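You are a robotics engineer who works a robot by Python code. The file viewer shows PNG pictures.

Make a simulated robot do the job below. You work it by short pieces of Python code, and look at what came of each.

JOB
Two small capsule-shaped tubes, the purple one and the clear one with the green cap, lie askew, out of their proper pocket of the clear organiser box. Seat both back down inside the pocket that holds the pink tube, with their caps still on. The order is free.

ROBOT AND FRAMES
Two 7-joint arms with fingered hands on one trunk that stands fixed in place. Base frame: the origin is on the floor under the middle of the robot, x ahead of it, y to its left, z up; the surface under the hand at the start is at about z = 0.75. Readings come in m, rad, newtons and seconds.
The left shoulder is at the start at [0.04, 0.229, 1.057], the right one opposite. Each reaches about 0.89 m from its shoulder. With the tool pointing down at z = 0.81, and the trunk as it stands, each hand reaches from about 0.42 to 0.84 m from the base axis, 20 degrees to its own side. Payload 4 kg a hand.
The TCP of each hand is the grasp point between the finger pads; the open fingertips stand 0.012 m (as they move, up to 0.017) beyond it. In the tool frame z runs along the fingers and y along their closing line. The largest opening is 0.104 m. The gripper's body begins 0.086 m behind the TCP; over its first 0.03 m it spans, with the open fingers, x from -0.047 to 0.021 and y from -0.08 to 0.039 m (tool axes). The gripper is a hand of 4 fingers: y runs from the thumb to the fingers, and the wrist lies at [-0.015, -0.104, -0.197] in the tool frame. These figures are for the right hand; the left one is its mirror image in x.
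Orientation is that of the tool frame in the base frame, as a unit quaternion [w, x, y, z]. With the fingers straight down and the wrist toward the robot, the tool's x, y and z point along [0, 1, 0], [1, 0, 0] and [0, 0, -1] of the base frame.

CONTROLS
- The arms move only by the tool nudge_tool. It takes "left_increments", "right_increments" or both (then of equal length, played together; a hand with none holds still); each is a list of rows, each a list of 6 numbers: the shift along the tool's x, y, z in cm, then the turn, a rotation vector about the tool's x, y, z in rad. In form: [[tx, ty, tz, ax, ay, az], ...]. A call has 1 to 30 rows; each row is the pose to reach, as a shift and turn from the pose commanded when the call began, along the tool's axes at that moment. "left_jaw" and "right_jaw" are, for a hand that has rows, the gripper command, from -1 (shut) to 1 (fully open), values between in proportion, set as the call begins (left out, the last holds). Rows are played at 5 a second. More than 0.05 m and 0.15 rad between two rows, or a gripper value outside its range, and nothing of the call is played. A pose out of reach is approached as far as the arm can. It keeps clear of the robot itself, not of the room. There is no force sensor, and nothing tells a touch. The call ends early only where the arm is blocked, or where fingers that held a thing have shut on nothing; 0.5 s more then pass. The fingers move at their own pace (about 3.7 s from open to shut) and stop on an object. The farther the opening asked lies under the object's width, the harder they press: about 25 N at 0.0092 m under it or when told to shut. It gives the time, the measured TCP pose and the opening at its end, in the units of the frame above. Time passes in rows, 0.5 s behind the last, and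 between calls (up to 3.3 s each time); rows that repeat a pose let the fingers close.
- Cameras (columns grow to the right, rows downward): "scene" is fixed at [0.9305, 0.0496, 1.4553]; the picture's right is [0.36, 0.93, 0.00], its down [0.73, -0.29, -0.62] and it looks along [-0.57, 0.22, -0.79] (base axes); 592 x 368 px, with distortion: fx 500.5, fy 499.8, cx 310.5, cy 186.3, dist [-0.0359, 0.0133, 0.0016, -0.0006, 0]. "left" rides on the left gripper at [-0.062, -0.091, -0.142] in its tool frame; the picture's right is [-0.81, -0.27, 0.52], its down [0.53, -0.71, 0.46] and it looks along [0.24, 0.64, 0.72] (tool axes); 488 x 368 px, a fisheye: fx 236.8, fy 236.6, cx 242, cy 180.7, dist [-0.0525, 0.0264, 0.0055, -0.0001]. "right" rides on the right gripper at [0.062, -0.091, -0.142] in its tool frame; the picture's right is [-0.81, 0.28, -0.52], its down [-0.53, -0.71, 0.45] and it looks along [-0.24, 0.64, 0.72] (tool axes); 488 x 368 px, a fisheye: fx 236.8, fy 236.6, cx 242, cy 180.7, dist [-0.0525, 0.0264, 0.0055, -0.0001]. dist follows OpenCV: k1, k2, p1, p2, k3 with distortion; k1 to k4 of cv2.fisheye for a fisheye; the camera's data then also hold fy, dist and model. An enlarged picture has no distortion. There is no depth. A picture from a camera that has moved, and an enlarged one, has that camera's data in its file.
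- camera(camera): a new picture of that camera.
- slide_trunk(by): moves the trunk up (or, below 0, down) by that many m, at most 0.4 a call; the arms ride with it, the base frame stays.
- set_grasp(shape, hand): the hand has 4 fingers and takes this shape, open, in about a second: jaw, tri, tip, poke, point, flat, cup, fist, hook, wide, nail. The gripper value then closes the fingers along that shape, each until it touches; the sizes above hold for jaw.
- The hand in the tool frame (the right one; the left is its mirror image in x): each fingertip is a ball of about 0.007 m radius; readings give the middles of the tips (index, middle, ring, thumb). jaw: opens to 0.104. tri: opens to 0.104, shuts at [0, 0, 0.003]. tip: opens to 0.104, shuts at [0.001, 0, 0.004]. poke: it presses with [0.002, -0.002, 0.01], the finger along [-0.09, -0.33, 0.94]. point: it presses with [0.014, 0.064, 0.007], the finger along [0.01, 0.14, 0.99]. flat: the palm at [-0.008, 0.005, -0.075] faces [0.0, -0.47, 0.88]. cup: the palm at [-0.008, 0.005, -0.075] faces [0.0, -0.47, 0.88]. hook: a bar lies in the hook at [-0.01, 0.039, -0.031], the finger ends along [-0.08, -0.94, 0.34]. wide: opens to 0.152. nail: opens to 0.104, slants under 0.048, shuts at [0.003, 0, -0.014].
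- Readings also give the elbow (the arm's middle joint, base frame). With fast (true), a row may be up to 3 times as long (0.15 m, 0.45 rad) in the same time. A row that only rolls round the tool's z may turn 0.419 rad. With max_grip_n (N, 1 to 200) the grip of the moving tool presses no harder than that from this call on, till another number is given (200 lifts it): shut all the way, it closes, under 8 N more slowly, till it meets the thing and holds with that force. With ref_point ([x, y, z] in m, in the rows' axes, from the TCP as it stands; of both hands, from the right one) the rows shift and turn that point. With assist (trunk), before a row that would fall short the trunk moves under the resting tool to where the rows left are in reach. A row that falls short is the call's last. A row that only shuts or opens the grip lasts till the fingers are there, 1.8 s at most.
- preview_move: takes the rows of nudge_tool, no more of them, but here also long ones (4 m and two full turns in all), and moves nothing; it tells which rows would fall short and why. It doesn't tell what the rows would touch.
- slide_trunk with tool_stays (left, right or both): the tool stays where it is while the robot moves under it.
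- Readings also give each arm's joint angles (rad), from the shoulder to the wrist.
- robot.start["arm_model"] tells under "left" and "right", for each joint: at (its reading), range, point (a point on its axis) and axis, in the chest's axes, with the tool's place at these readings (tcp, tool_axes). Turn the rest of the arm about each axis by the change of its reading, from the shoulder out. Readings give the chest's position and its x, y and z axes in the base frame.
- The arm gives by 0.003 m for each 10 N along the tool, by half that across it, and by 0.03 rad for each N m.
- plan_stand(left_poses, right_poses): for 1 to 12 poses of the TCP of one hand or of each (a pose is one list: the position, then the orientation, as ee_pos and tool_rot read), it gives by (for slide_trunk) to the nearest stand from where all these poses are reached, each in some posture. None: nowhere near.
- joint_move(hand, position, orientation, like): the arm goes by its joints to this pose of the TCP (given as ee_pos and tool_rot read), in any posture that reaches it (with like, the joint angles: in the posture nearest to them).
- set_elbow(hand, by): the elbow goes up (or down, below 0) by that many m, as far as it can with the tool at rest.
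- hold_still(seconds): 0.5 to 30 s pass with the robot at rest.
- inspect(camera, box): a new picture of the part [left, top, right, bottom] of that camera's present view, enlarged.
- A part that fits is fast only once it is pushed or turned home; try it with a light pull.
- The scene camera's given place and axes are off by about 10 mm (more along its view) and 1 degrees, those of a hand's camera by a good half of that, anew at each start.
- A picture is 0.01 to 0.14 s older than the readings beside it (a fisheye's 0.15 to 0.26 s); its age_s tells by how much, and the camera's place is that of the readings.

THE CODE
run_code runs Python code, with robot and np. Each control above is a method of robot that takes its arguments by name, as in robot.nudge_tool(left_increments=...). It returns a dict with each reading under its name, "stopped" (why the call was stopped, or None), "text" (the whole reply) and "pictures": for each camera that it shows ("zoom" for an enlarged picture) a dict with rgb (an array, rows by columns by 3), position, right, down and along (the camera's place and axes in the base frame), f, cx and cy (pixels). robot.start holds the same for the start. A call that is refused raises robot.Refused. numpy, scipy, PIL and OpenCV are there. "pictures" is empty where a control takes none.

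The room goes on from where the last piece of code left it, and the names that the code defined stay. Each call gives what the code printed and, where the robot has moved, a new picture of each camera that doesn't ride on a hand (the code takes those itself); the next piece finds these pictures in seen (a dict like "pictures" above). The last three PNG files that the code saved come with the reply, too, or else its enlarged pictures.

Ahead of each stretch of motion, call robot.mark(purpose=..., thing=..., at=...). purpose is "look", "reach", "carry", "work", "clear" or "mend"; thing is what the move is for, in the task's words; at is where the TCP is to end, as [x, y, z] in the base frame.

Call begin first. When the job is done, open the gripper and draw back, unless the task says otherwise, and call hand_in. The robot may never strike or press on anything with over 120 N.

Request:
begin()

```text
The code runs in /workdir/runs/start0.
t: 0.0
left_ee_pos: [0.4773, 0.41, 0.9896]
left_tool_rot: [-0.001, 0.707, 0.707, 0.001]
left_gripper_width: 0.1036
left_shape: jaw
left_fingertips: [[-0.0062, 0.0586, 0.0036], [0.0108, 0.059, 0.0043], [0.028, 0.06, -0.0006], [0.0003, -0.0592, 0.0017]]
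left_joint angles: [0.747, 1.127, -0.066, 2.047, 1.183, -1.796, 0.464]
left_elbow: [0.1638, 0.5408, 0.968]
right_ee_pos: [0.6225, -0.0671, 0.936]
right_tool_rot: [-0.001, 0.707, 0.707, 0.0]
right_gripper_width: 0.1036
right_shape: jaw
right_fingertips: [[0.0051, 0.0585, 0.0031], [-0.0104, 0.0588, 0.0034], [-0.0283, 0.0591, 0.0003], [0.0004, -0.0585, 0.0023]]
right_joint angles: [1.353, 0.38, -1.023, 1.655, 0.778, -1.721, 0.979]
right_elbow: [0.3637, -0.3336, 0.9982]
trunk travel left (down, up): [-0.262, 0.245]
chest position: [0.0153, -0.0002, 1.0568]
chest axes: [[0.9999, -0.0002, -0.0136], [0.0002, 1.0, 0.0], [0.0136, 0.0, 0.9999]]
at 0 s; pictures: scene
```

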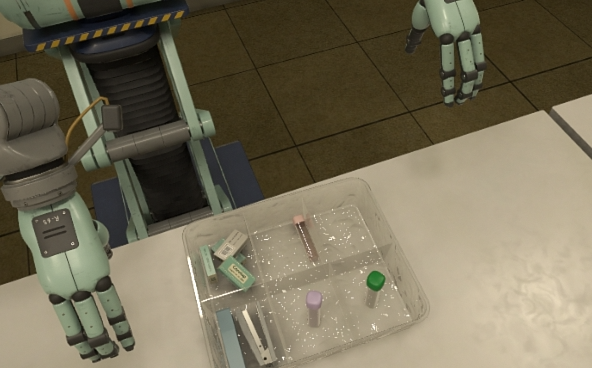

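```python
from PIL import Image
print(robot.start.keys())
print({k:v for k,v in robot.start['pictures']['scene'].items() if k!='rgb'})
def save(p,name,scale=1):
    im=Image.fromarray(p['rgb'])
    if scale!=1: im=im.resize((int(im.width*scale),int(im.height*scale)),Image.LANCZOS)
    im.save(name)
z=robot.inspect(camera='scene',box=[170,160,450,368])
print(z['text'])
z0=z['pictures']['zoom'];print({k:v for k,v in z0.items() if k!='rgb'},z0['rgb'].shape)
save(z0,'a.png')
r=robot.camera(camera='right');save(r['pictures']['right'],'b.png',2)
print({k:v for k,v in r['pictures']['right'].items() if k!='rgb'})
l=robot.camera(camera='left');save(l['pictures']['left'],'c.png',2)
```

```text
dict_keys(['stopped', 'text', 't', 'left_ee_pos', 'left_tool_rot', 'left_gripper_width', 'left_shape', 'left_fingertips', 'left_joint angles', 'left_elbow', 'right_ee_pos', 'right_tool_rot', 'right_gripper_width', 'right_shape', 'right_fingertips', 'right_joint angles', 'right_elbow', 'trunk travel left (down, up)', 'chest position', 'chest axes', 'pictures', 'arm_model'])
{'position': array([0.9305, 0.0496, 1.4553]), 'right': array([0.362 , 0.9322, 0.    ]), 'down': array([ 0.7342, -0.2851, -0.6162]), 'along': array([-0.5744,  0.2231, -0.7876]), 'f': 500.5, 'cx': 310.5, 'cy': 186.3, 'fy': 499.8, 'dist': array([-0.0359,  0.0133,  0.0016, -0.0006,  0.    ]), 'model': 'radial', 'age_s': 0.095}
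1.78 times; it has an f, cx and cy of its own
{'position': array([0.9305, 0.0496, 1.4553]), 'right': array([0.362 , 0.9322, 0.    ]), 'down': array([ 0.7342, -0.2851, -0.6162]), 'along': array([-0.5744,  0.2231, -0.7876]), 'f': 891.9, 'cx': 296.6, 'cy': 47.1, 'age_s': 0.095} (373, 592, 3)
{'position': array([ 0.5311, -0.0076,  1.0777]), 'right': array([ 0.2741, -0.8104,  0.5177]), 'down': array([-0.7136, -0.5322, -0.4555]), 'along': array([ 0.6447, -0.2446, -0.7243]), 'f': 236.8, 'cx': 242.0, 'cy': 180.7, 'fy': 236.6, 'dist': array([-0.0525,  0.0264,  0.0055, -0.0001]), 'model': 'fisheye', 'age_s': 0.226}
at 0 s; pictures: a.png, b.png, c.png
```

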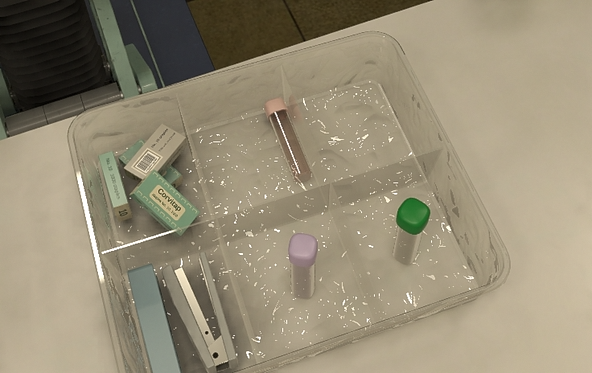

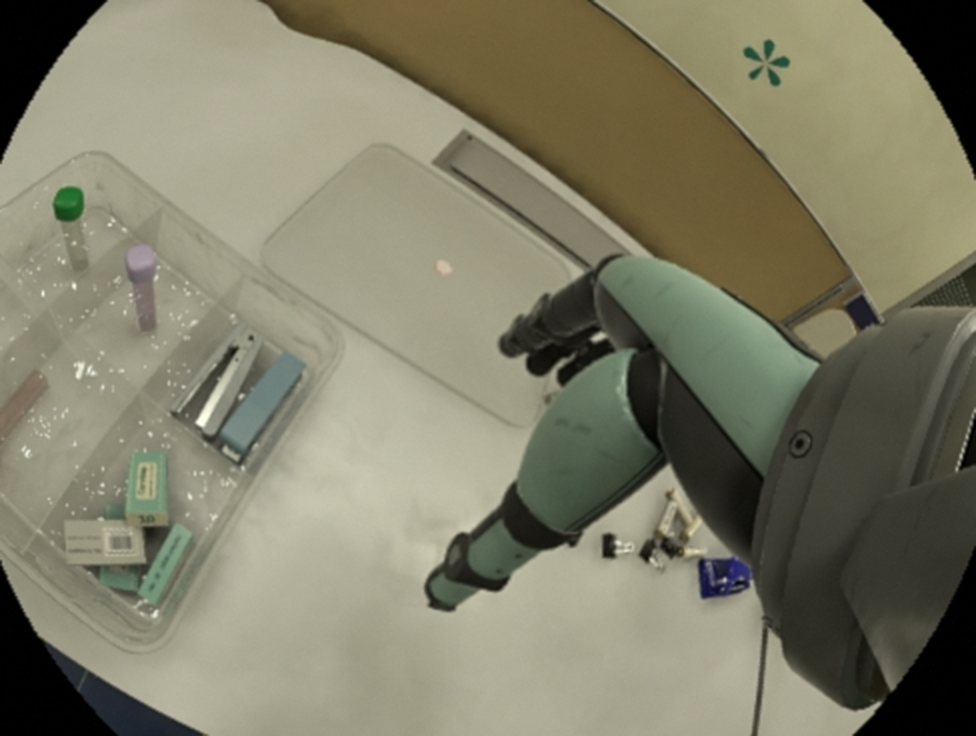

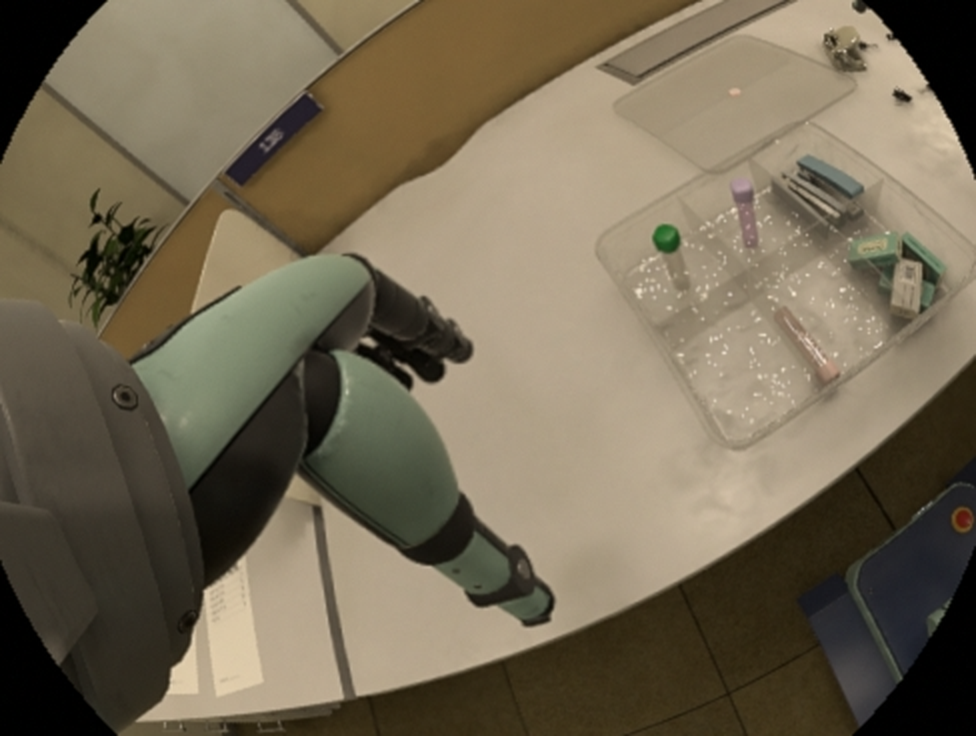

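```python
P={}
P['s0']=robot.start['pictures']['scene'];P['r0']=r['pictures']['right'];P['l0']=l['pictures']['left']
def zoom(cam,box,name,scale=1.6):
    z=robot.inspect(camera=cam,box=box)['pictures']['zoom'];P[name]=z;save(z,name+'.png',scale);print(name,z['rgb'].shape,z['f'],z['cx'],z['cy']);return z
zoom('scene',[285,255,415,345],'s1',2)
zoom('scene',[245,180,400,285],'s2',2)
zoom('left',[290,60,440,230],'l1',2)
```

```text
s1 (373, 592, 3) 2061.6 132.2 -283.6
s2 (373, 592, 3) 1774.1 253.0 22.3
l1 (488, 488, 3) 434.8 -90.5 356.5
at 0 s; pictures: s1.png, s2.png, l1.png
```

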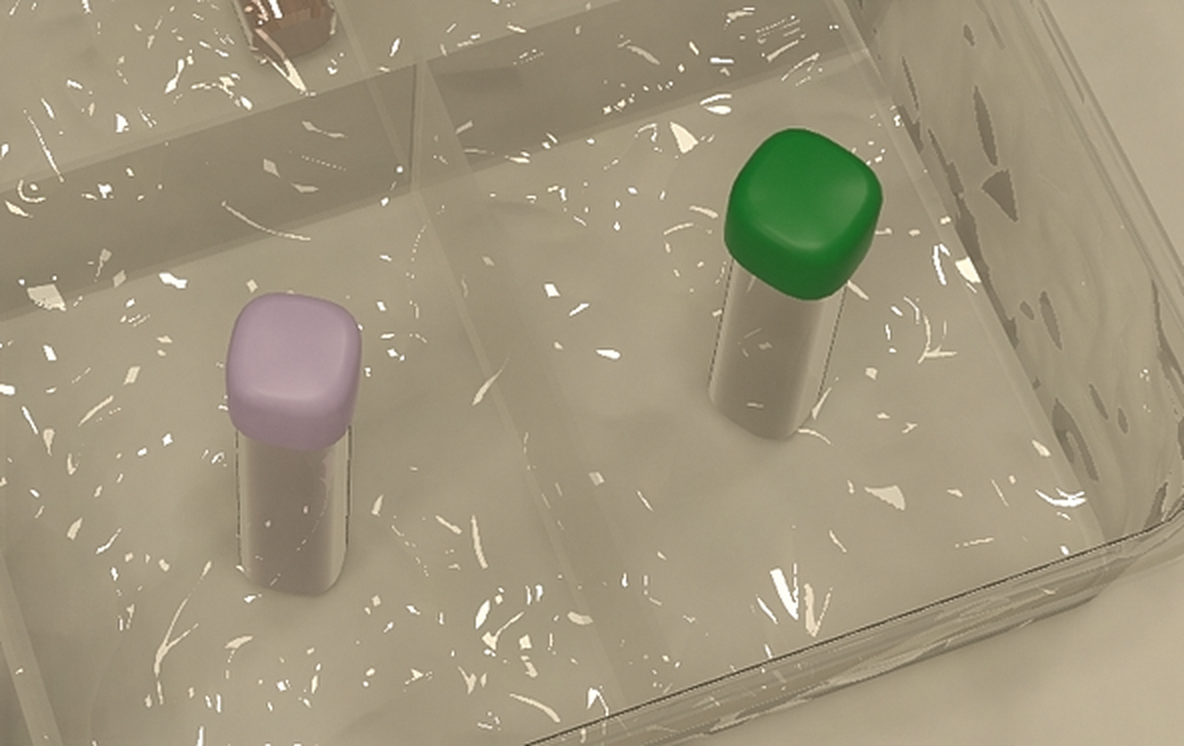

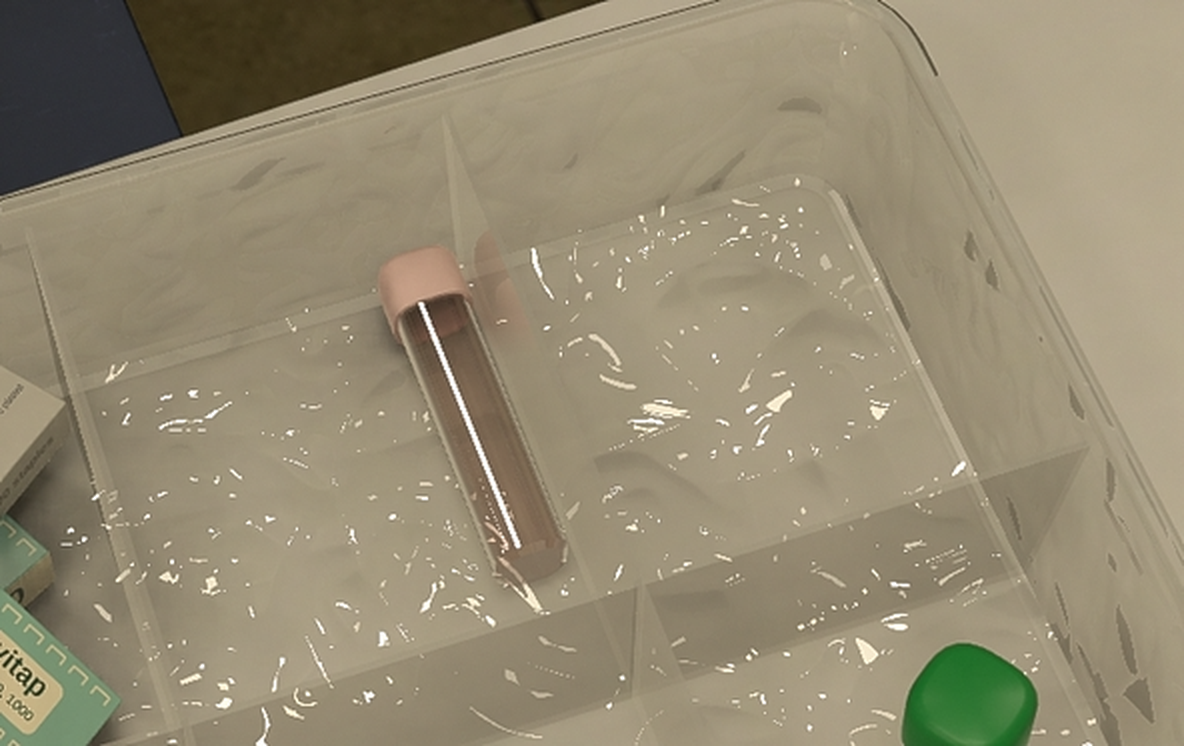

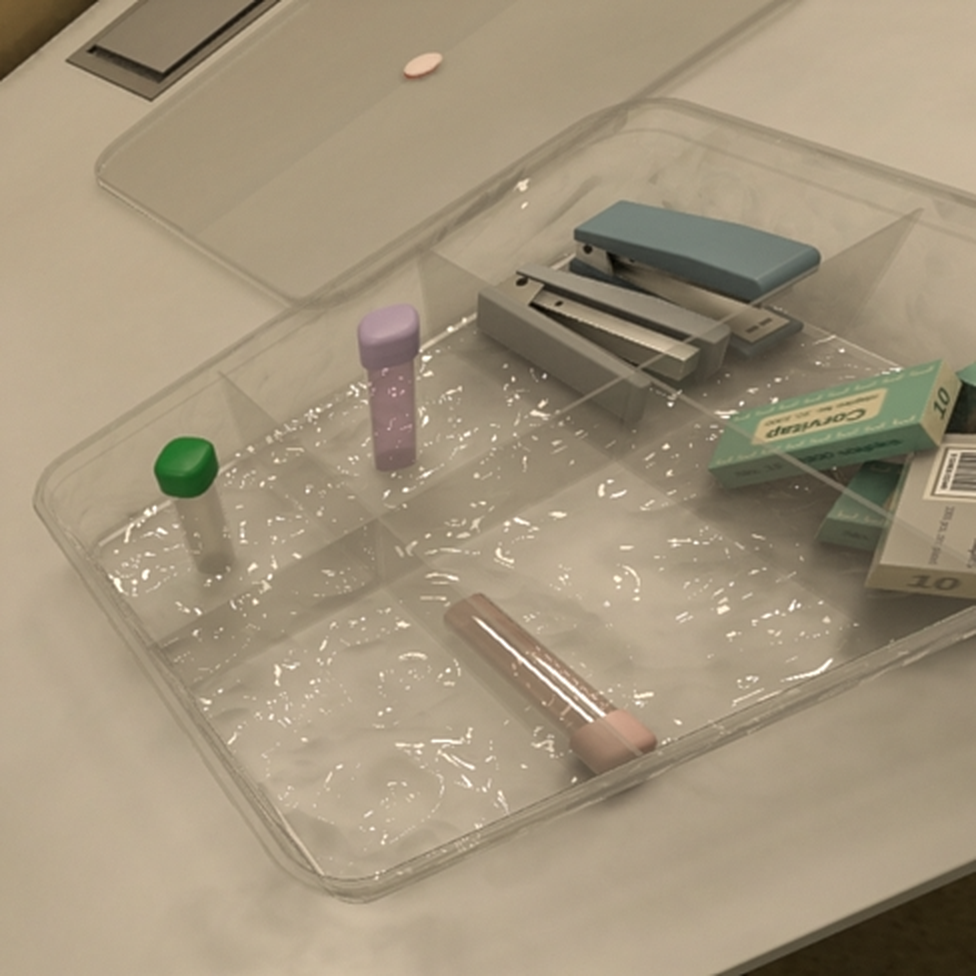

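```python
zoom('right',[0,70,130,240],'r1',2)
zoom('right',[15,80,100,180],'r2',2)
zoom('left',[315,78,395,158],'l2',2)
```

```text
r1 (488, 488, 3) 189.1 405.3 405.3
r2 (488, 488, 3) 506.6 841.2 431.4
l2 (488, 488, 3) 928.6 -298.4 554.5
at 0 s; pictures: r1.png, r2.png, l2.png
```

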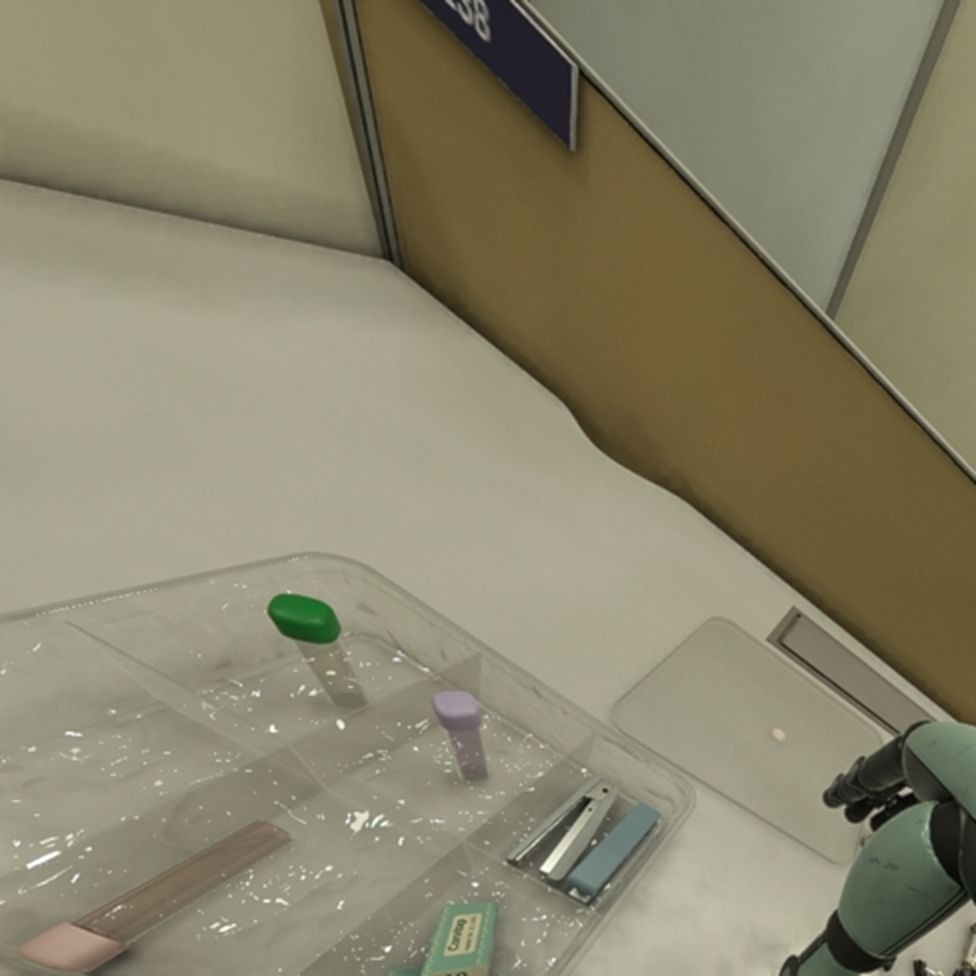

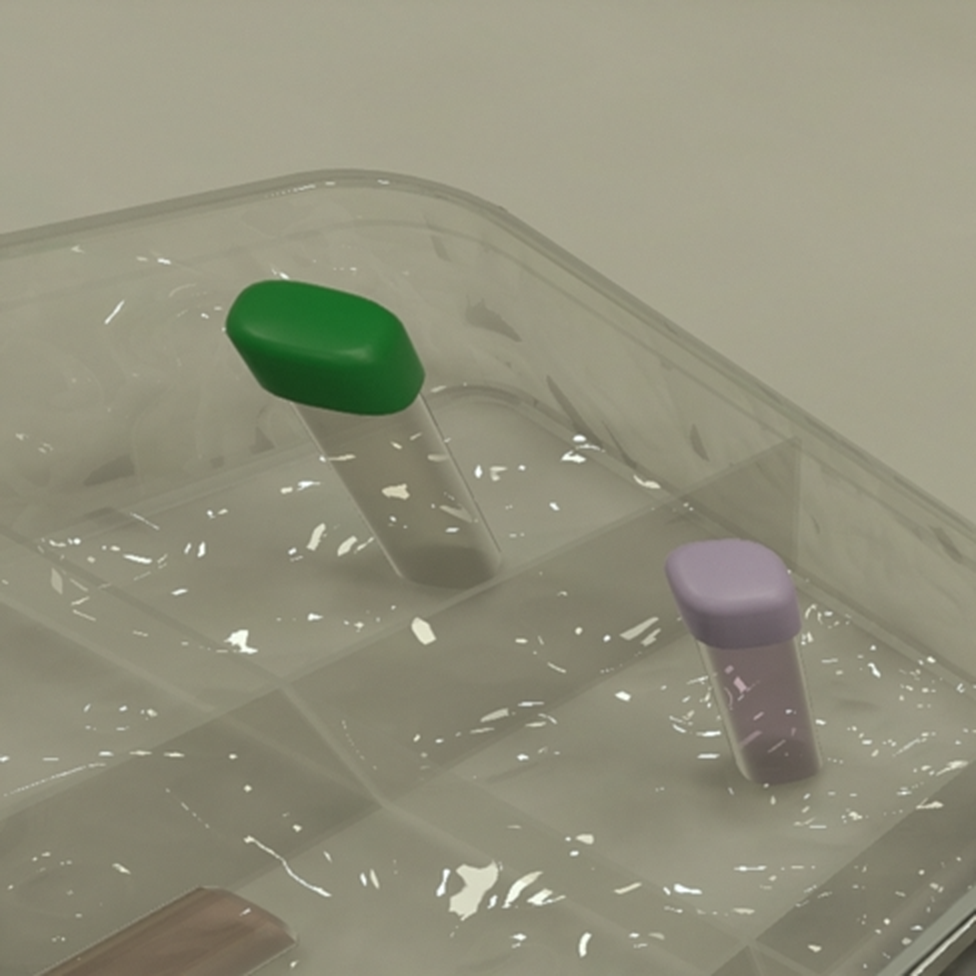

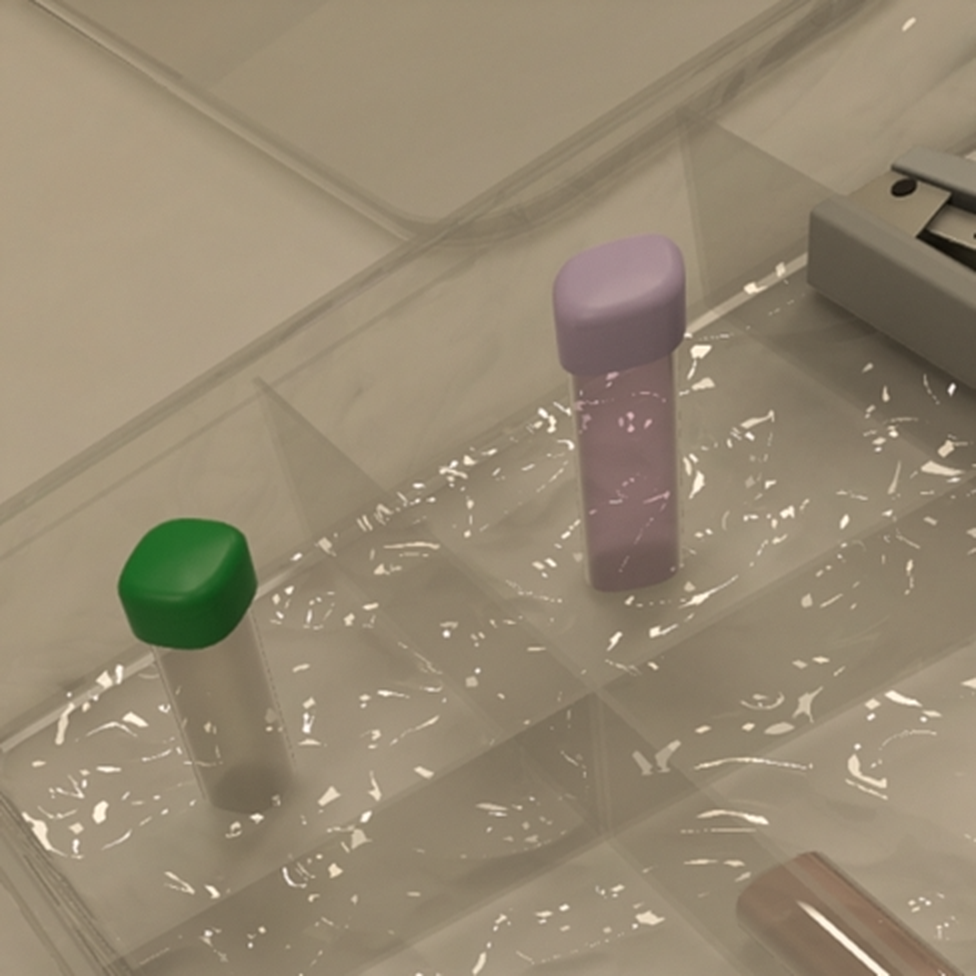

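```python
from scipy.spatial.transform import Rotation as Rot
from scipy.optimize import least_squares
def ray(p,u,v,s=2):
    u=(u+0.5)/s-0.5;v=(v+0.5)/s-0.5
    d=p['along']+p['right']*(u-p['cx'])/p['f']+p['down']*(v-p['cy'])/p['f']
    return p['position'],d/np.linalg.norm(d)
def tri(obs):
    A=np.zeros((3,3));b=np.zeros(3);rs=[]
    for n,u,v in obs:
        o,d=ray(P[n],u,v);M=np.eye(3)-np.outer(d,d);A+=M;b+=M@o;rs.append((o,M))
    x=np.linalg.solve(A,b)
    return x,[round(np.linalg.norm(M@(x-o))*1000,1) for o,M in rs]
def onz(n,u,v,z):
    o,d=ray(P[n],u,v);return o+d*(z-o[2])/d[2]
np.set_printoptions(precision=4,suppress=True)
OBS={
'gtop':[('s1',805,188),('r2',315,318),('l2',186,565)],
'ptop':[('s1',294,346),('r2',728,572),('l2',620,270)],
'gbot':[('s1',765,395),('r2',450,565),('l2',250,787)],
'pbot':[('s1',294,555),('r2',780,760),('l2',634,565)],
'Atop':[('s1',421,60),('r2',283,682),('l2',597,690)],
'Abot':[('s1',415,190),('r2',385,803),('l2',605,838)],
'Lfar':[('r2',797,437),('l2',256,377)],
'Rfar':[('l2',682,113),('r1',594,735)],
'longL':[('s2',1088,445),('r1',68,622)],
'Btop':[('l1',643,368),('r2',750,945)],
'pinkcap':[('s2',425,285),('l1',614,742),('r1',72,948)],
'pinkend':[('s2',530,560),('l1',467,612),('r1',268,835)],
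}
for k,o in OBS.items(): print(k,*tri(o))
```

```text
gtop [0.6657 0.2479 0.825 ] [np.float64(10.7), np.float64(12.6), np.float64(3.8)]
ptop [0.6619 0.1571 0.8291] [np.float64(9.3), np.float64(11.1), np.float64(4.7)]
gbot [0.6664 0.2483 0.746 ] [np.float64(10.4), np.float64(12.6), np.float64(4.0)]
pbot [0.6626 0.1573 0.7458] [np.float64(9.2), np.float64(11.7), np.float64(5.0)]
Atop [0.6057 0.2044 0.7968] [np.float64(10.7), np.float64(12.2), np.float64(4.1)]
Abot [0.6058 0.2045 0.747 ] [np.float64(10.9), np.float64(12.7), np.float64(4.6)]
Lfar [0.7408 0.1974 0.7831] [np.float64(1.0), np.float64(1.0)]
Rfar [0.7335 0.0974 0.7806] [np.float64(0.7), np.float64(0.7)]
longL [0.6108 0.301  0.8022] [np.float64(12.2), np.float64(12.2)]
Btop [0.6099 0.1012 0.7832] [np.float64(0.9), np.float64(0.9)]
pinkcap [0.4974 0.1966 0.7595] [np.float64(12.8), np.float64(4.6), np.float64(13.4)]
pinkend [0.5696 0.1939 0.7557] [np.float64(10.3), np.float64(4.3), np.float64(11.4)]
at 0 s; pictures: none, as the robot has not moved
```

```python
zoom('scene',[50,300,150,368],'s3',2)
zoom('scene',[390,25,510,115],'s4',2)
zoom('right',[200,140,320,320],'r3',2)
```

```text
s3 (373, 592, 3) 2689.9 1436.2 -613.7
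s4 (373, 592, 3) 2034.5 -276.1 664.2
r3 (488, 488, 3) 543.1 191.5 98.7
at 0 s; pictures: s3.png, s4.png, r3.png
```

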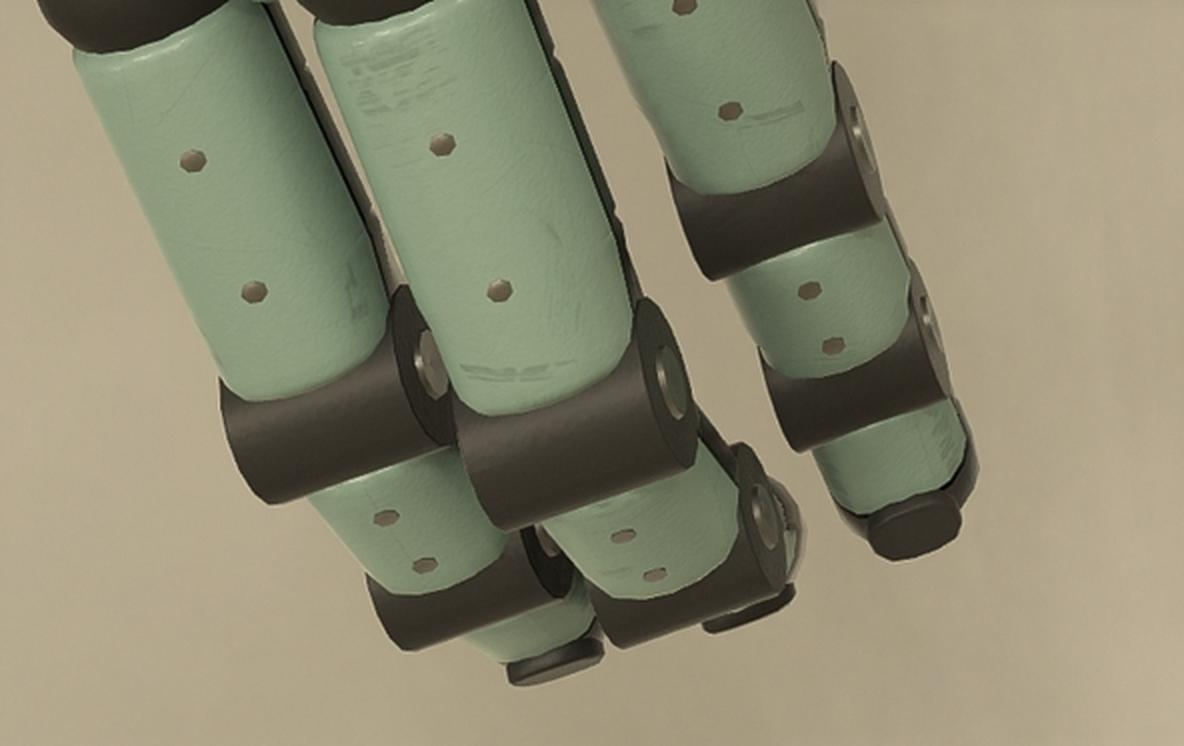

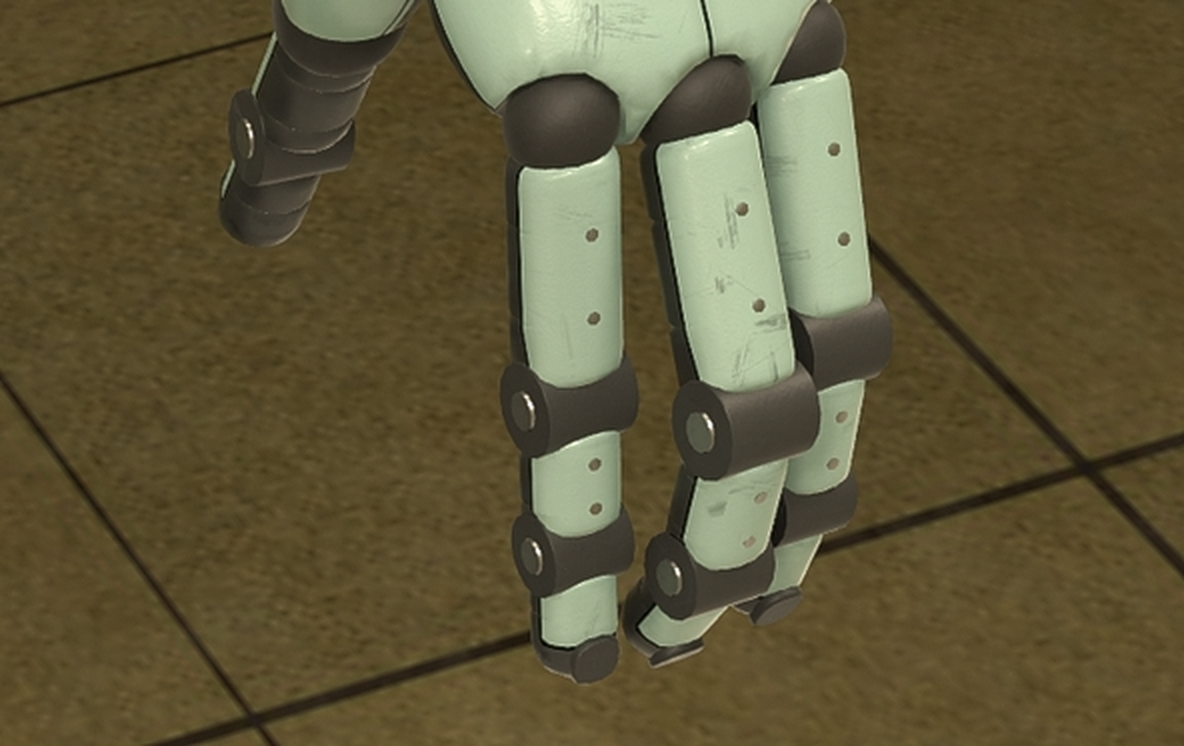

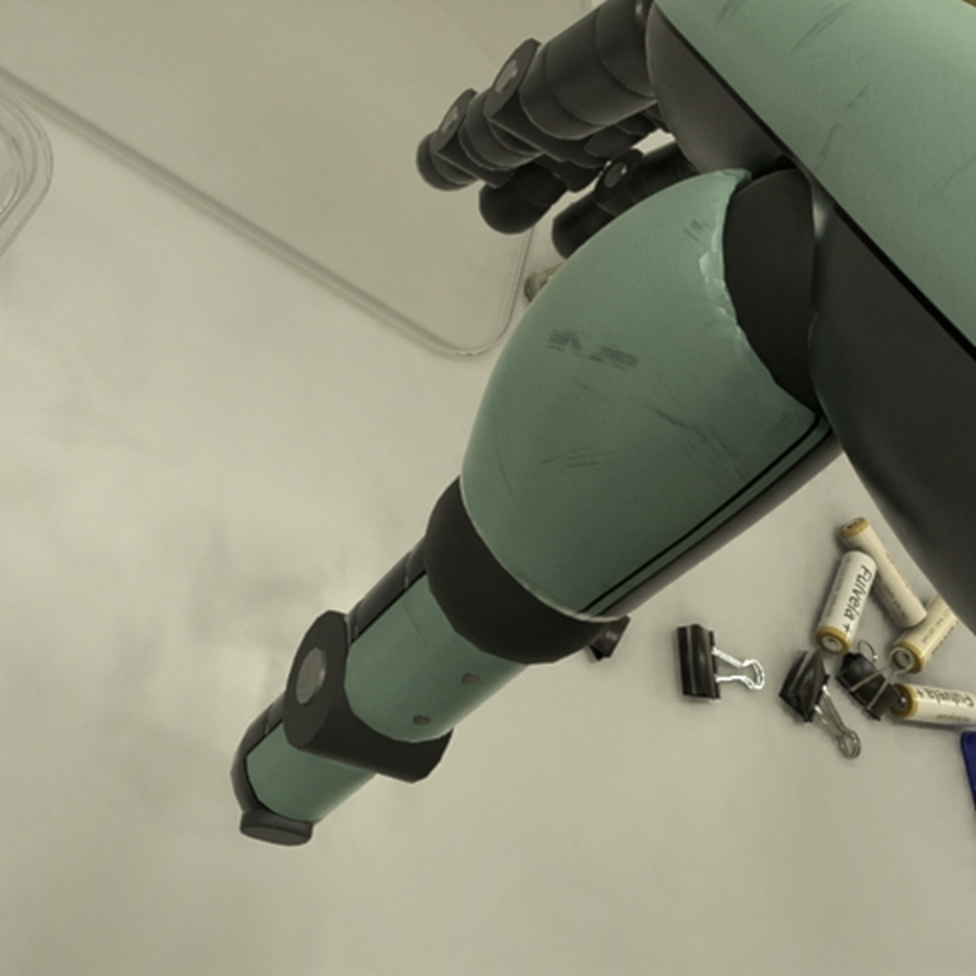

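```python
zoom('left',[170,140,290,320],'l3',2)
def Rq(q): return Rot.from_quat([q[1],q[2],q[3],q[0]]).as_matrix()
def proj(p,X,s=2):
    d=np.asarray(X)-p['position'];z=d@p['along']
    return np.array([(p['f']*(d@p['right'])/z+p['cx']+0.5)*s-0.5,(p['f']*(d@p['down'])/z+p['cy']+0.5)*s-0.5])
S0=robot.start
tipsR=np.array([[0.0058,0.0586,0.0033],[-0.0107,0.059,0.004],[-0.028,0.0597,0],[0,-0.0593,0.002]])
tipsL=tipsR*[-1,1,1]
WR=np.array(S0['right_ee_pos'])+tipsR@Rq(S0['right_tool_rot']).T
WL=np.array(S0['left_ee_pos'])+tipsL@Rq(S0['left_tool_rot']).T
for n,W in (('s3',WR),('r3',WR),('s4',WL),('l3',WL)):
    print(n,[proj(P[n],x).round() for x in W])
print(S0['arm_model'])
```

```text
l3 (488, 488, 3) 547.5 278.8 98.6
s3 [array([908., 504.]), array([740., 571.]), array([545., 627.]), array([ 689., -461.])]
r3 [array([432., 135.]), array([495., 180.]), array([574., 214.]), array([248., 776.])]
s4 [array([580., 715.]), array([666., 695.]), array([764., 654.]), array([272., 284.])]
l3 [array([491., 142.]), array([427., 187.]), array([347., 221.]), array([670., 793.])]
{'left': {'at': [0.74718, 1.12713, -0.06562, 2.04692, 1.18421, -1.79577, 0.46373], 'range': [[-1.15192, 2.96706], [-0.40143, 2.56563], [-2.56563, 2.56563], [0.03491, 2.51327], [-2.86234, 2.86234], [-2.00713, 2.00713], [-3.00197, 3.00197]], 'point': [[0.0256, 0.1579, 0.0007], [0.0256, 0.2289, 0.0007], [0.0562, 0.3222, -0.0314], [0.1508, 0.5392, -0.0868], [0.2243, 0.5189, -0.0139], [0.3408, 0.4247, 0.1396], [0.375, 0.4248, 0.0966]], 'axis': [[0.0, -1.0, 0.0], [0.7243, 0.0, 0.6895], [-0.2959, -0.9032, 0.3109], [0.5739, -0.4283, -0.6981], [-0.543, 0.439, -0.7158], [-0.3513, -0.893, -0.2812], [-0.6223, -0.0016, 0.7828]], 'slides': [False, False, False, False, False, False, False], 'tcp': [0.4503, 0.4102, -0.0549], 'tool_axes':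 [[0.0014, 1.0, 0.0032], [0.9997, -0.0015, 0.0259], [0.0259, 0.0032, -0.9997]]}, 'right': {'at': [1.35263, 0.38083, -1.02276, 1.65457, 0.77824, -1.7202, 0.97843], 'range': [[-1.15192, 2.96706], [-0.40143, 2.56563], [-2.56563, 2.56563], [0.03491, 2.51327], [-2.86234, 2.86234], [-2.00713, 2.00713], [-3.00197, 3.00197]], 'point': [[0.0256, -0.158, 0.0007], [0.0256, -0.2289, 0.0007], [0.1196, -0.2674, -0.0188], [0.3515, -0.3329, -0.0507], [0.4143, -0.2593, -0.0089], [0.487, -0.0832, 0.0898], [0.5213, -0.0832, 0.0468]], 'axis': [[0.0, -1.0, 0.0], [-0.2031, 0.0, -0.9791], [0.909, -0.3717, -0.1886], [-0.0162, -0.4837, 0.8751], [0.3389, 0.8207, 0.4599], [0.6489, -0.5579, 0.5175], [0.6232, -0.0005, -0.7821]], 'slides': [False, False, False, False, False, False, False], 'tcp': [0.5967, -0.0683, -0.1046], 'tool_axes': [[0.0, 1.0, -0.0007], [0.9996, 0.0, 0.0271], [0.0271, -0.0007, -0.9996]]}}
at 0 s; pictures: l3.png
```

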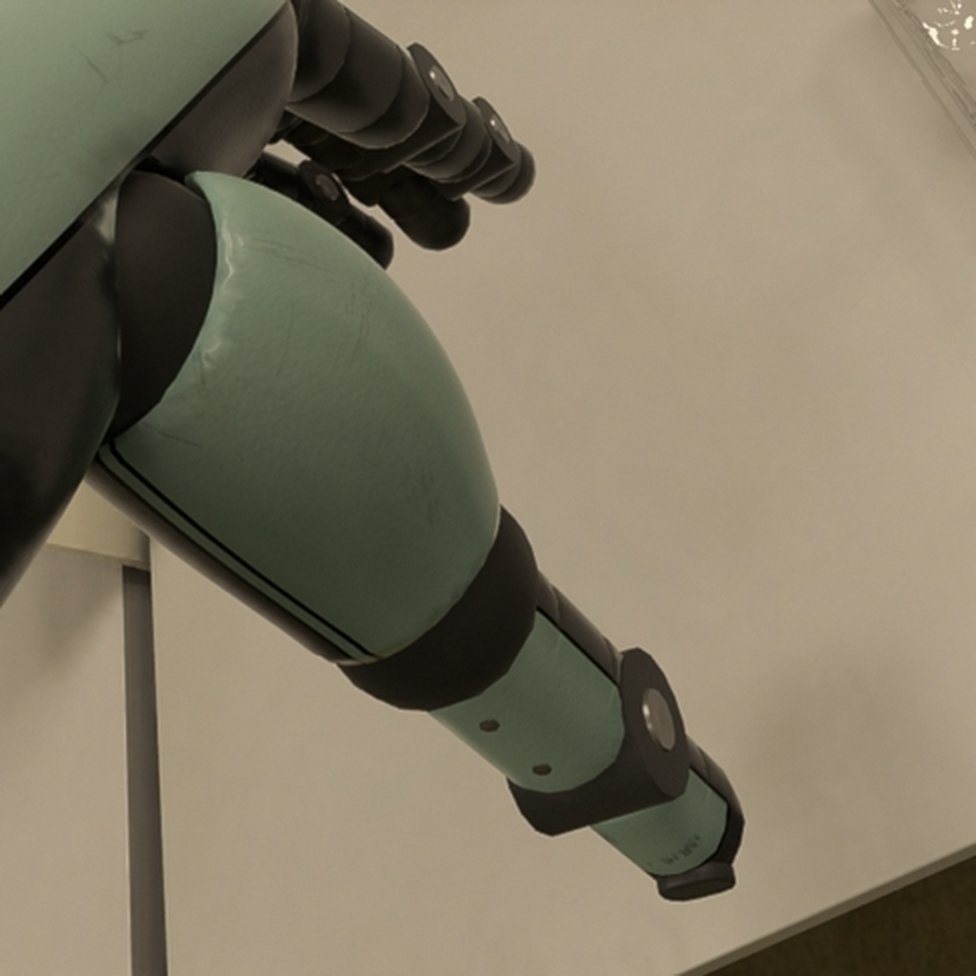

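```python
CAM={'s':0,'r':1,'l':2}
KN=[('r3',446,160,WR[0]),('r3',512,202,WR[1]),('r3',583,234,WR[2]),('r3',274,775,WR[3]),
('l3',506,173,WL[0]),('l3',436,217,WL[1]),('l3',364,247,WL[2]),('l3',700,827,WL[3]),
('s3',904,474,WR[0]),('s3',735,540,WR[1]),('s4',575,638,WL[0]),('s4',664,618,WL[1]),('s4',261,205,WL[3])]
def corr(n,th):
    p=P[n];t=th[6*CAM[n[0]]:6*CAM[n[0]]+6]
    B=np.stack([p['right'],p['down'],p['along']],1)
    B2=B@Rot.from_rotvec(t[3:]).as_matrix()
    q=dict(p);q['position']=p['position']+B@t[:3];q['right'],q['down'],q['along']=B2.T
    return q
def angerr(q,u,v,X):
    o,d=ray(q,u,v);e=X-o;L=np.linalg.norm(e);e=e/L
    return (e-d)*L
def BA(OBS,KN,w={}):
    keys=list(OBS)
    x0=np.concatenate([np.zeros(18)]+[tri(OBS[k])[0] for k in keys])
    sig=np.array([.008,.008,.012,.015,.015,.015]+[.005]*3+[.009]*3+[.005]*3+[.009]*3)
    def res(x):
        th=x[:18];C={n:corr(n,th) for n in P};r=[th/sig]
        for i,k in enumerate(keys):
            for n,u,v in OBS[k]: r.append(angerr(C[n],u,v,x[18+3*i:21+3*i])/w.get(k,0.0008))
        for n,u,v,X in KN: r.append(angerr(C[n],u,v,X)/0.001)
        return np.concatenate(r)
    s=least_squares(res,x0)
    th=s.x[:18];print(th.reshape(3,6),s.cost)
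    out={}
    for i,k in enumerate(keys):
        X=s.x[18+3*i:21+3*i];out[k]=X
        print(k,X,[float(np.round(1000*np.linalg.norm(angerr(corr(n,th),u,v,X)),1)) for n,u,v in OBS[k]])
    print([float(np.round(1000*np.linalg.norm(angerr(corr(n,th),u,v,X)),1)) for n,u,v,X in KN])
    return th,out
TH,X=BA(OBS,KN,{'pinkcap':.002,'pinkend':.002})
def onzc(n,u,v,z):
    o,d=ray(corr(n,TH),u,v);return o+d*(z-o[2])/d[2]
```

```text
[[-0.0011 -0.0016  0.0062 -0.0164  0.0035  0.0116]
 [-0.0017 -0.0039 -0.0093  0.0023 -0.0093 -0.0035]
 [-0.0041 -0.0047 -0.0025  0.0047  0.0072  0.0064]] 12.90785451571689
gtop [0.6673 0.2478 0.8292] [0.1, 0.7, 0.8]
ptop [0.6633 0.1577 0.8331] [0.2, 0.2, 0.1]
gbot [0.6682 0.2483 0.7495] [0.4, 0.5, 0.1]
pbot [0.6643 0.1577 0.7488] [0.2, 0.5, 0.5]
Atop [0.6074 0.2048 0.8002] [0.3, 0.3, 0.1]
Abot [0.6077 0.205  0.7498] [0.4, 0.5, 0.5]
Lfar [0.7274 0.199  0.8019] [0.3, 0.3]
Rfar [0.7206 0.1023 0.7992] [0.9, 0.9]
longL [0.6117 0.3063 0.7994] [0.1, 0.1]
Btop [0.6024 0.1058 0.8001] [0.4, 0.4]
pinkcap [0.4992 0.1974 0.7618] [1.5, 1.2, 1.7]
pinkend [0.5714 0.1945 0.7584] [0.6, 1.3, 1.7]
[0.4, 0.6, 0.5, 0.6, 0.4, 1.0, 0.8, 0.6, 0.5, 0.2, 0.3, 0.2, 0.2]
at 0 s; pictures: none, as the robot has not moved
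```

```python
import cv2
def rectify(q,z,xr,yr,ppm=4000,step=0.01):
    xs=np.arange(xr[1],xr[0],-1/ppm);ys=np.arange(yr[1],yr[0],-1/ppm)
    G=np.stack([*np.meshgrid(xs,ys,indexing='ij'),np.full((len(xs),len(ys)),z)],-1)-q['position']
    zz=G@q['along'];u=q['f']*(G@q['right'])/zz+q['cx'];v=q['f']*(G@q['down'])/zz+q['cy']
    im=cv2.remap(q['rgb'],u.astype('f4'),v.astype('f4'),cv2.INTER_CUBIC)
    for x in np.arange(np.ceil(xr[0]/step)*step,xr[1],step):
        r=int(round((xr[1]-x)*ppm));cv2.putText(im,'%.2f'%x,(0,r+4),0,0.4,(255,255,0),1)
        for y in np.arange(np.ceil(yr[0]/step)*step,yr[1],step):
            c=int(round((yr[1]-y)*ppm));cv2.circle(im,(c,r),1,(255,0,0),-1)
    for y in np.arange(np.ceil(yr[0]/step)*step,yr[1],step):
        c=int(round((yr[1]-y)*ppm));cv2.putText(im,'%.2f'%y,(c-14,12),0,0.4,(255,255,0),1)
    return im
a=rectify(corr('s1',TH),0.826,(0.635,0.695),(0.22,0.28),8000)
b=rectify(corr('s1',TH),0.830,(0.635,0.695),(0.13,0.19),8000)
Image.fromarray(np.hstack([a,b])).save('a.png')
P['sz']=z0
Image.fromarray(rectify(corr('sz',TH),0.80,(0.45,0.77),(-0.02,0.34),3000,0.02)).save('b.png')
Image.fromarray(rectify(corr('s2',TH),0.751,(0.45,0.64),(0.08,0.32),4000,0.01)).save('c.png')
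print(onzc('s2',445,113,.8),onzc('s2',29,232,.8))
```

```text
[0.4798 0.2113 0.8   ] [0.4756 0.114  0.8   ]
at 0 s; pictures: a.png, b.png, c.png
```

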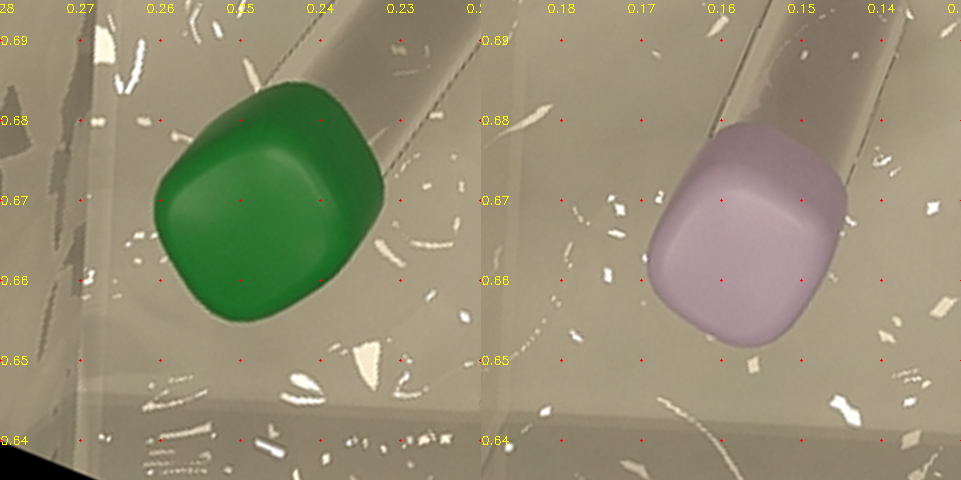

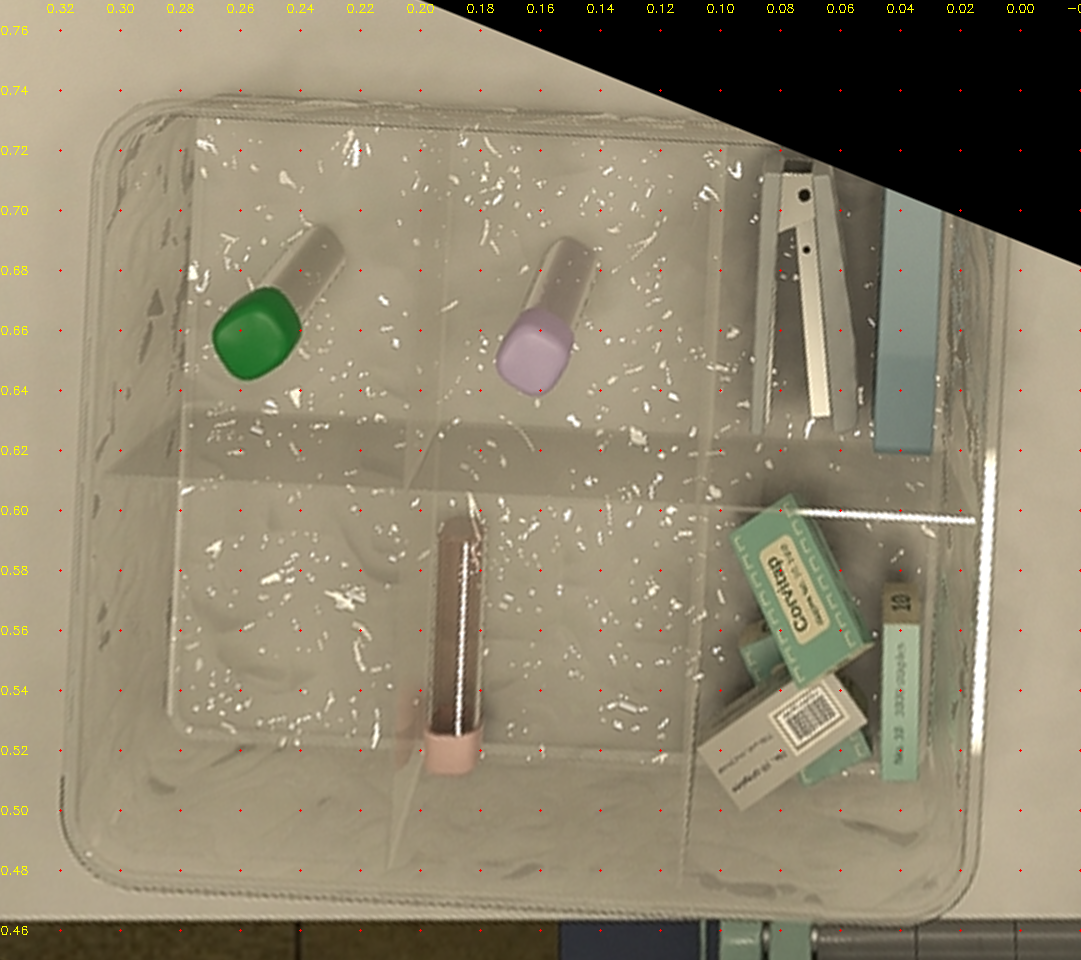

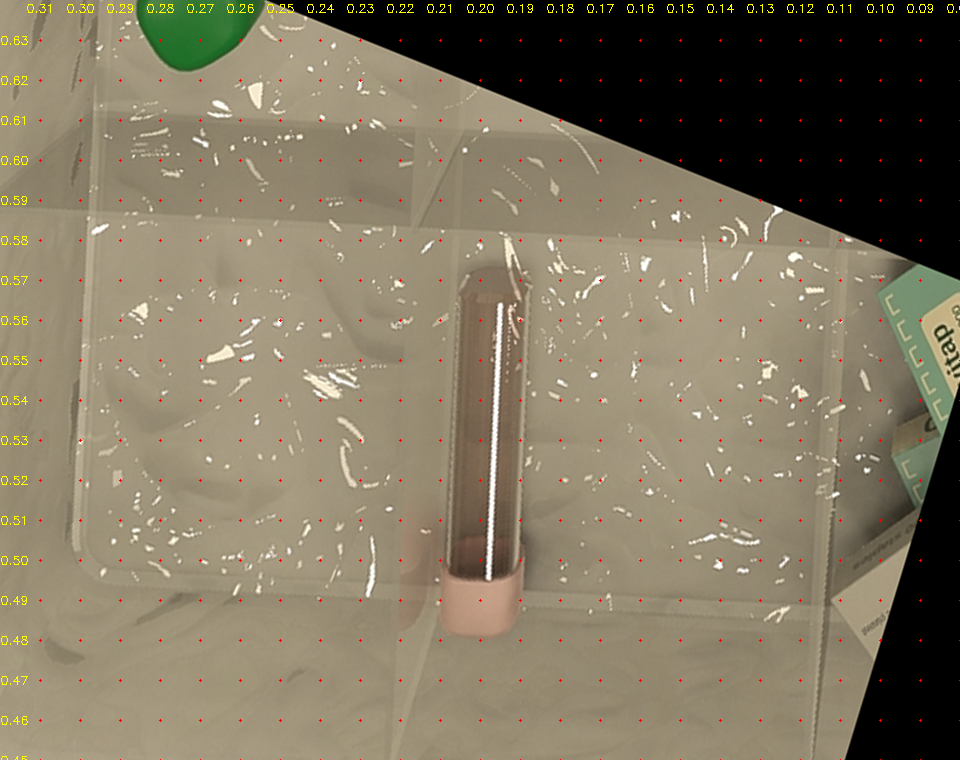

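```python
def tric(obs):
    A=np.zeros((3,3));b=np.zeros(3);rs=[]
    for n,u,v in obs:
        o,d=ray(corr(n,TH),u,v);M=np.eye(3)-np.outer(d,d);A+=M;b+=M@o;rs.append((o,M))
    x=np.linalg.solve(A,b)
    return x,[float(round(np.linalg.norm(M@(x-o))*1000,1)) for o,M in rs]
RL0=Rq(S0['left_tool_rot']);pL0=np.array(S0['left_ee_pos'])
for k,o in {'PIP':[('s4',523,409),('l3',437,80)],'DIP':[('s4',532,553),('l3',497,128)],'tIP':[('s4',243,130),('l3',658,718)]}.items():
    x,e=tric(o);print(k,RL0.T@(x-pL0),e)
ims=[]
for n in ('sz','l1','r1'):
    ims.append(rectify(corr(n,TH),0.812,(0.44,0.76),(0.19,0.35),2500,0.02))
Image.fromarray(np.hstack(ims)).save('a.png')
def Rtool(yaw,alpha,roll=0):
    # yaw: heading of tool y; alpha: down = sin(a) x + cos(a) z ; roll about horizontal x
    y=np.radians(yaw)
    Y=np.array([np.cos(y),np.sin(y),0]);Z=np.array([0,0,-1.]);Xh=np.cross(Y,Z)
    return np.stack([Xh,Y,Z],1)@Rot.from_euler('x',roll,degrees=True).as_matrix()@Rot.from_euler('y',-alpha,degrees=True).as_matrix()
def rel(p0,R0,p,R):
    return list(100*R0.T@(np.array(p)-p0))+list(Rot.from_matrix(R0.T@R).as_rotvec())
print(Rtool(0,50).T@[0,0,-1])
G=np.array([0.6676,0.248,0.806]);U=np.array([0.6636,0.1577,0.809])
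seq=[(G+[0,0,.06],Rtool(32,50)),(G,Rtool(32,50)),(G+[0,0,.09],Rtool(32,50)),([.53,.155,.86],Rtool(-93,-35)),([.53,.155,.765],Rtool(-93,-35)),([.53,.155,.87],Rtool(-93,-35)),(U+[0,0,.06],Rtool(-25,50)),(U,Rtool(-25,50)),(U+[0,0,.09],Rtool(-25,50)),([.53,.155,.86],Rtool(-93,-35)),([.53,.155,.765],Rtool(-93,-35))]
print(robot.preview_move(left_increments=[rel(pL0,RL0,p,R) for p,R in seq])['text'])
```

```text
PIP [-0.0162  0.0441 -0.0372] [0.5, 0.5]
DIP [-0.014   0.0524 -0.0132] [0.4, 0.4]
tIP [-0.0105 -0.0527 -0.0218] [0.7, 0.7]
[0.766  0.     0.6428]
every row is in reach
left fingertips at the last pose, as now bent (base frame): [[0.521, 0.098, 0.758], [0.536, 0.096, 0.767], [0.547, 0.094, 0.78], [0.532, 0.214, 0.763]]
at 0 s; pictures: scene, a.png
```

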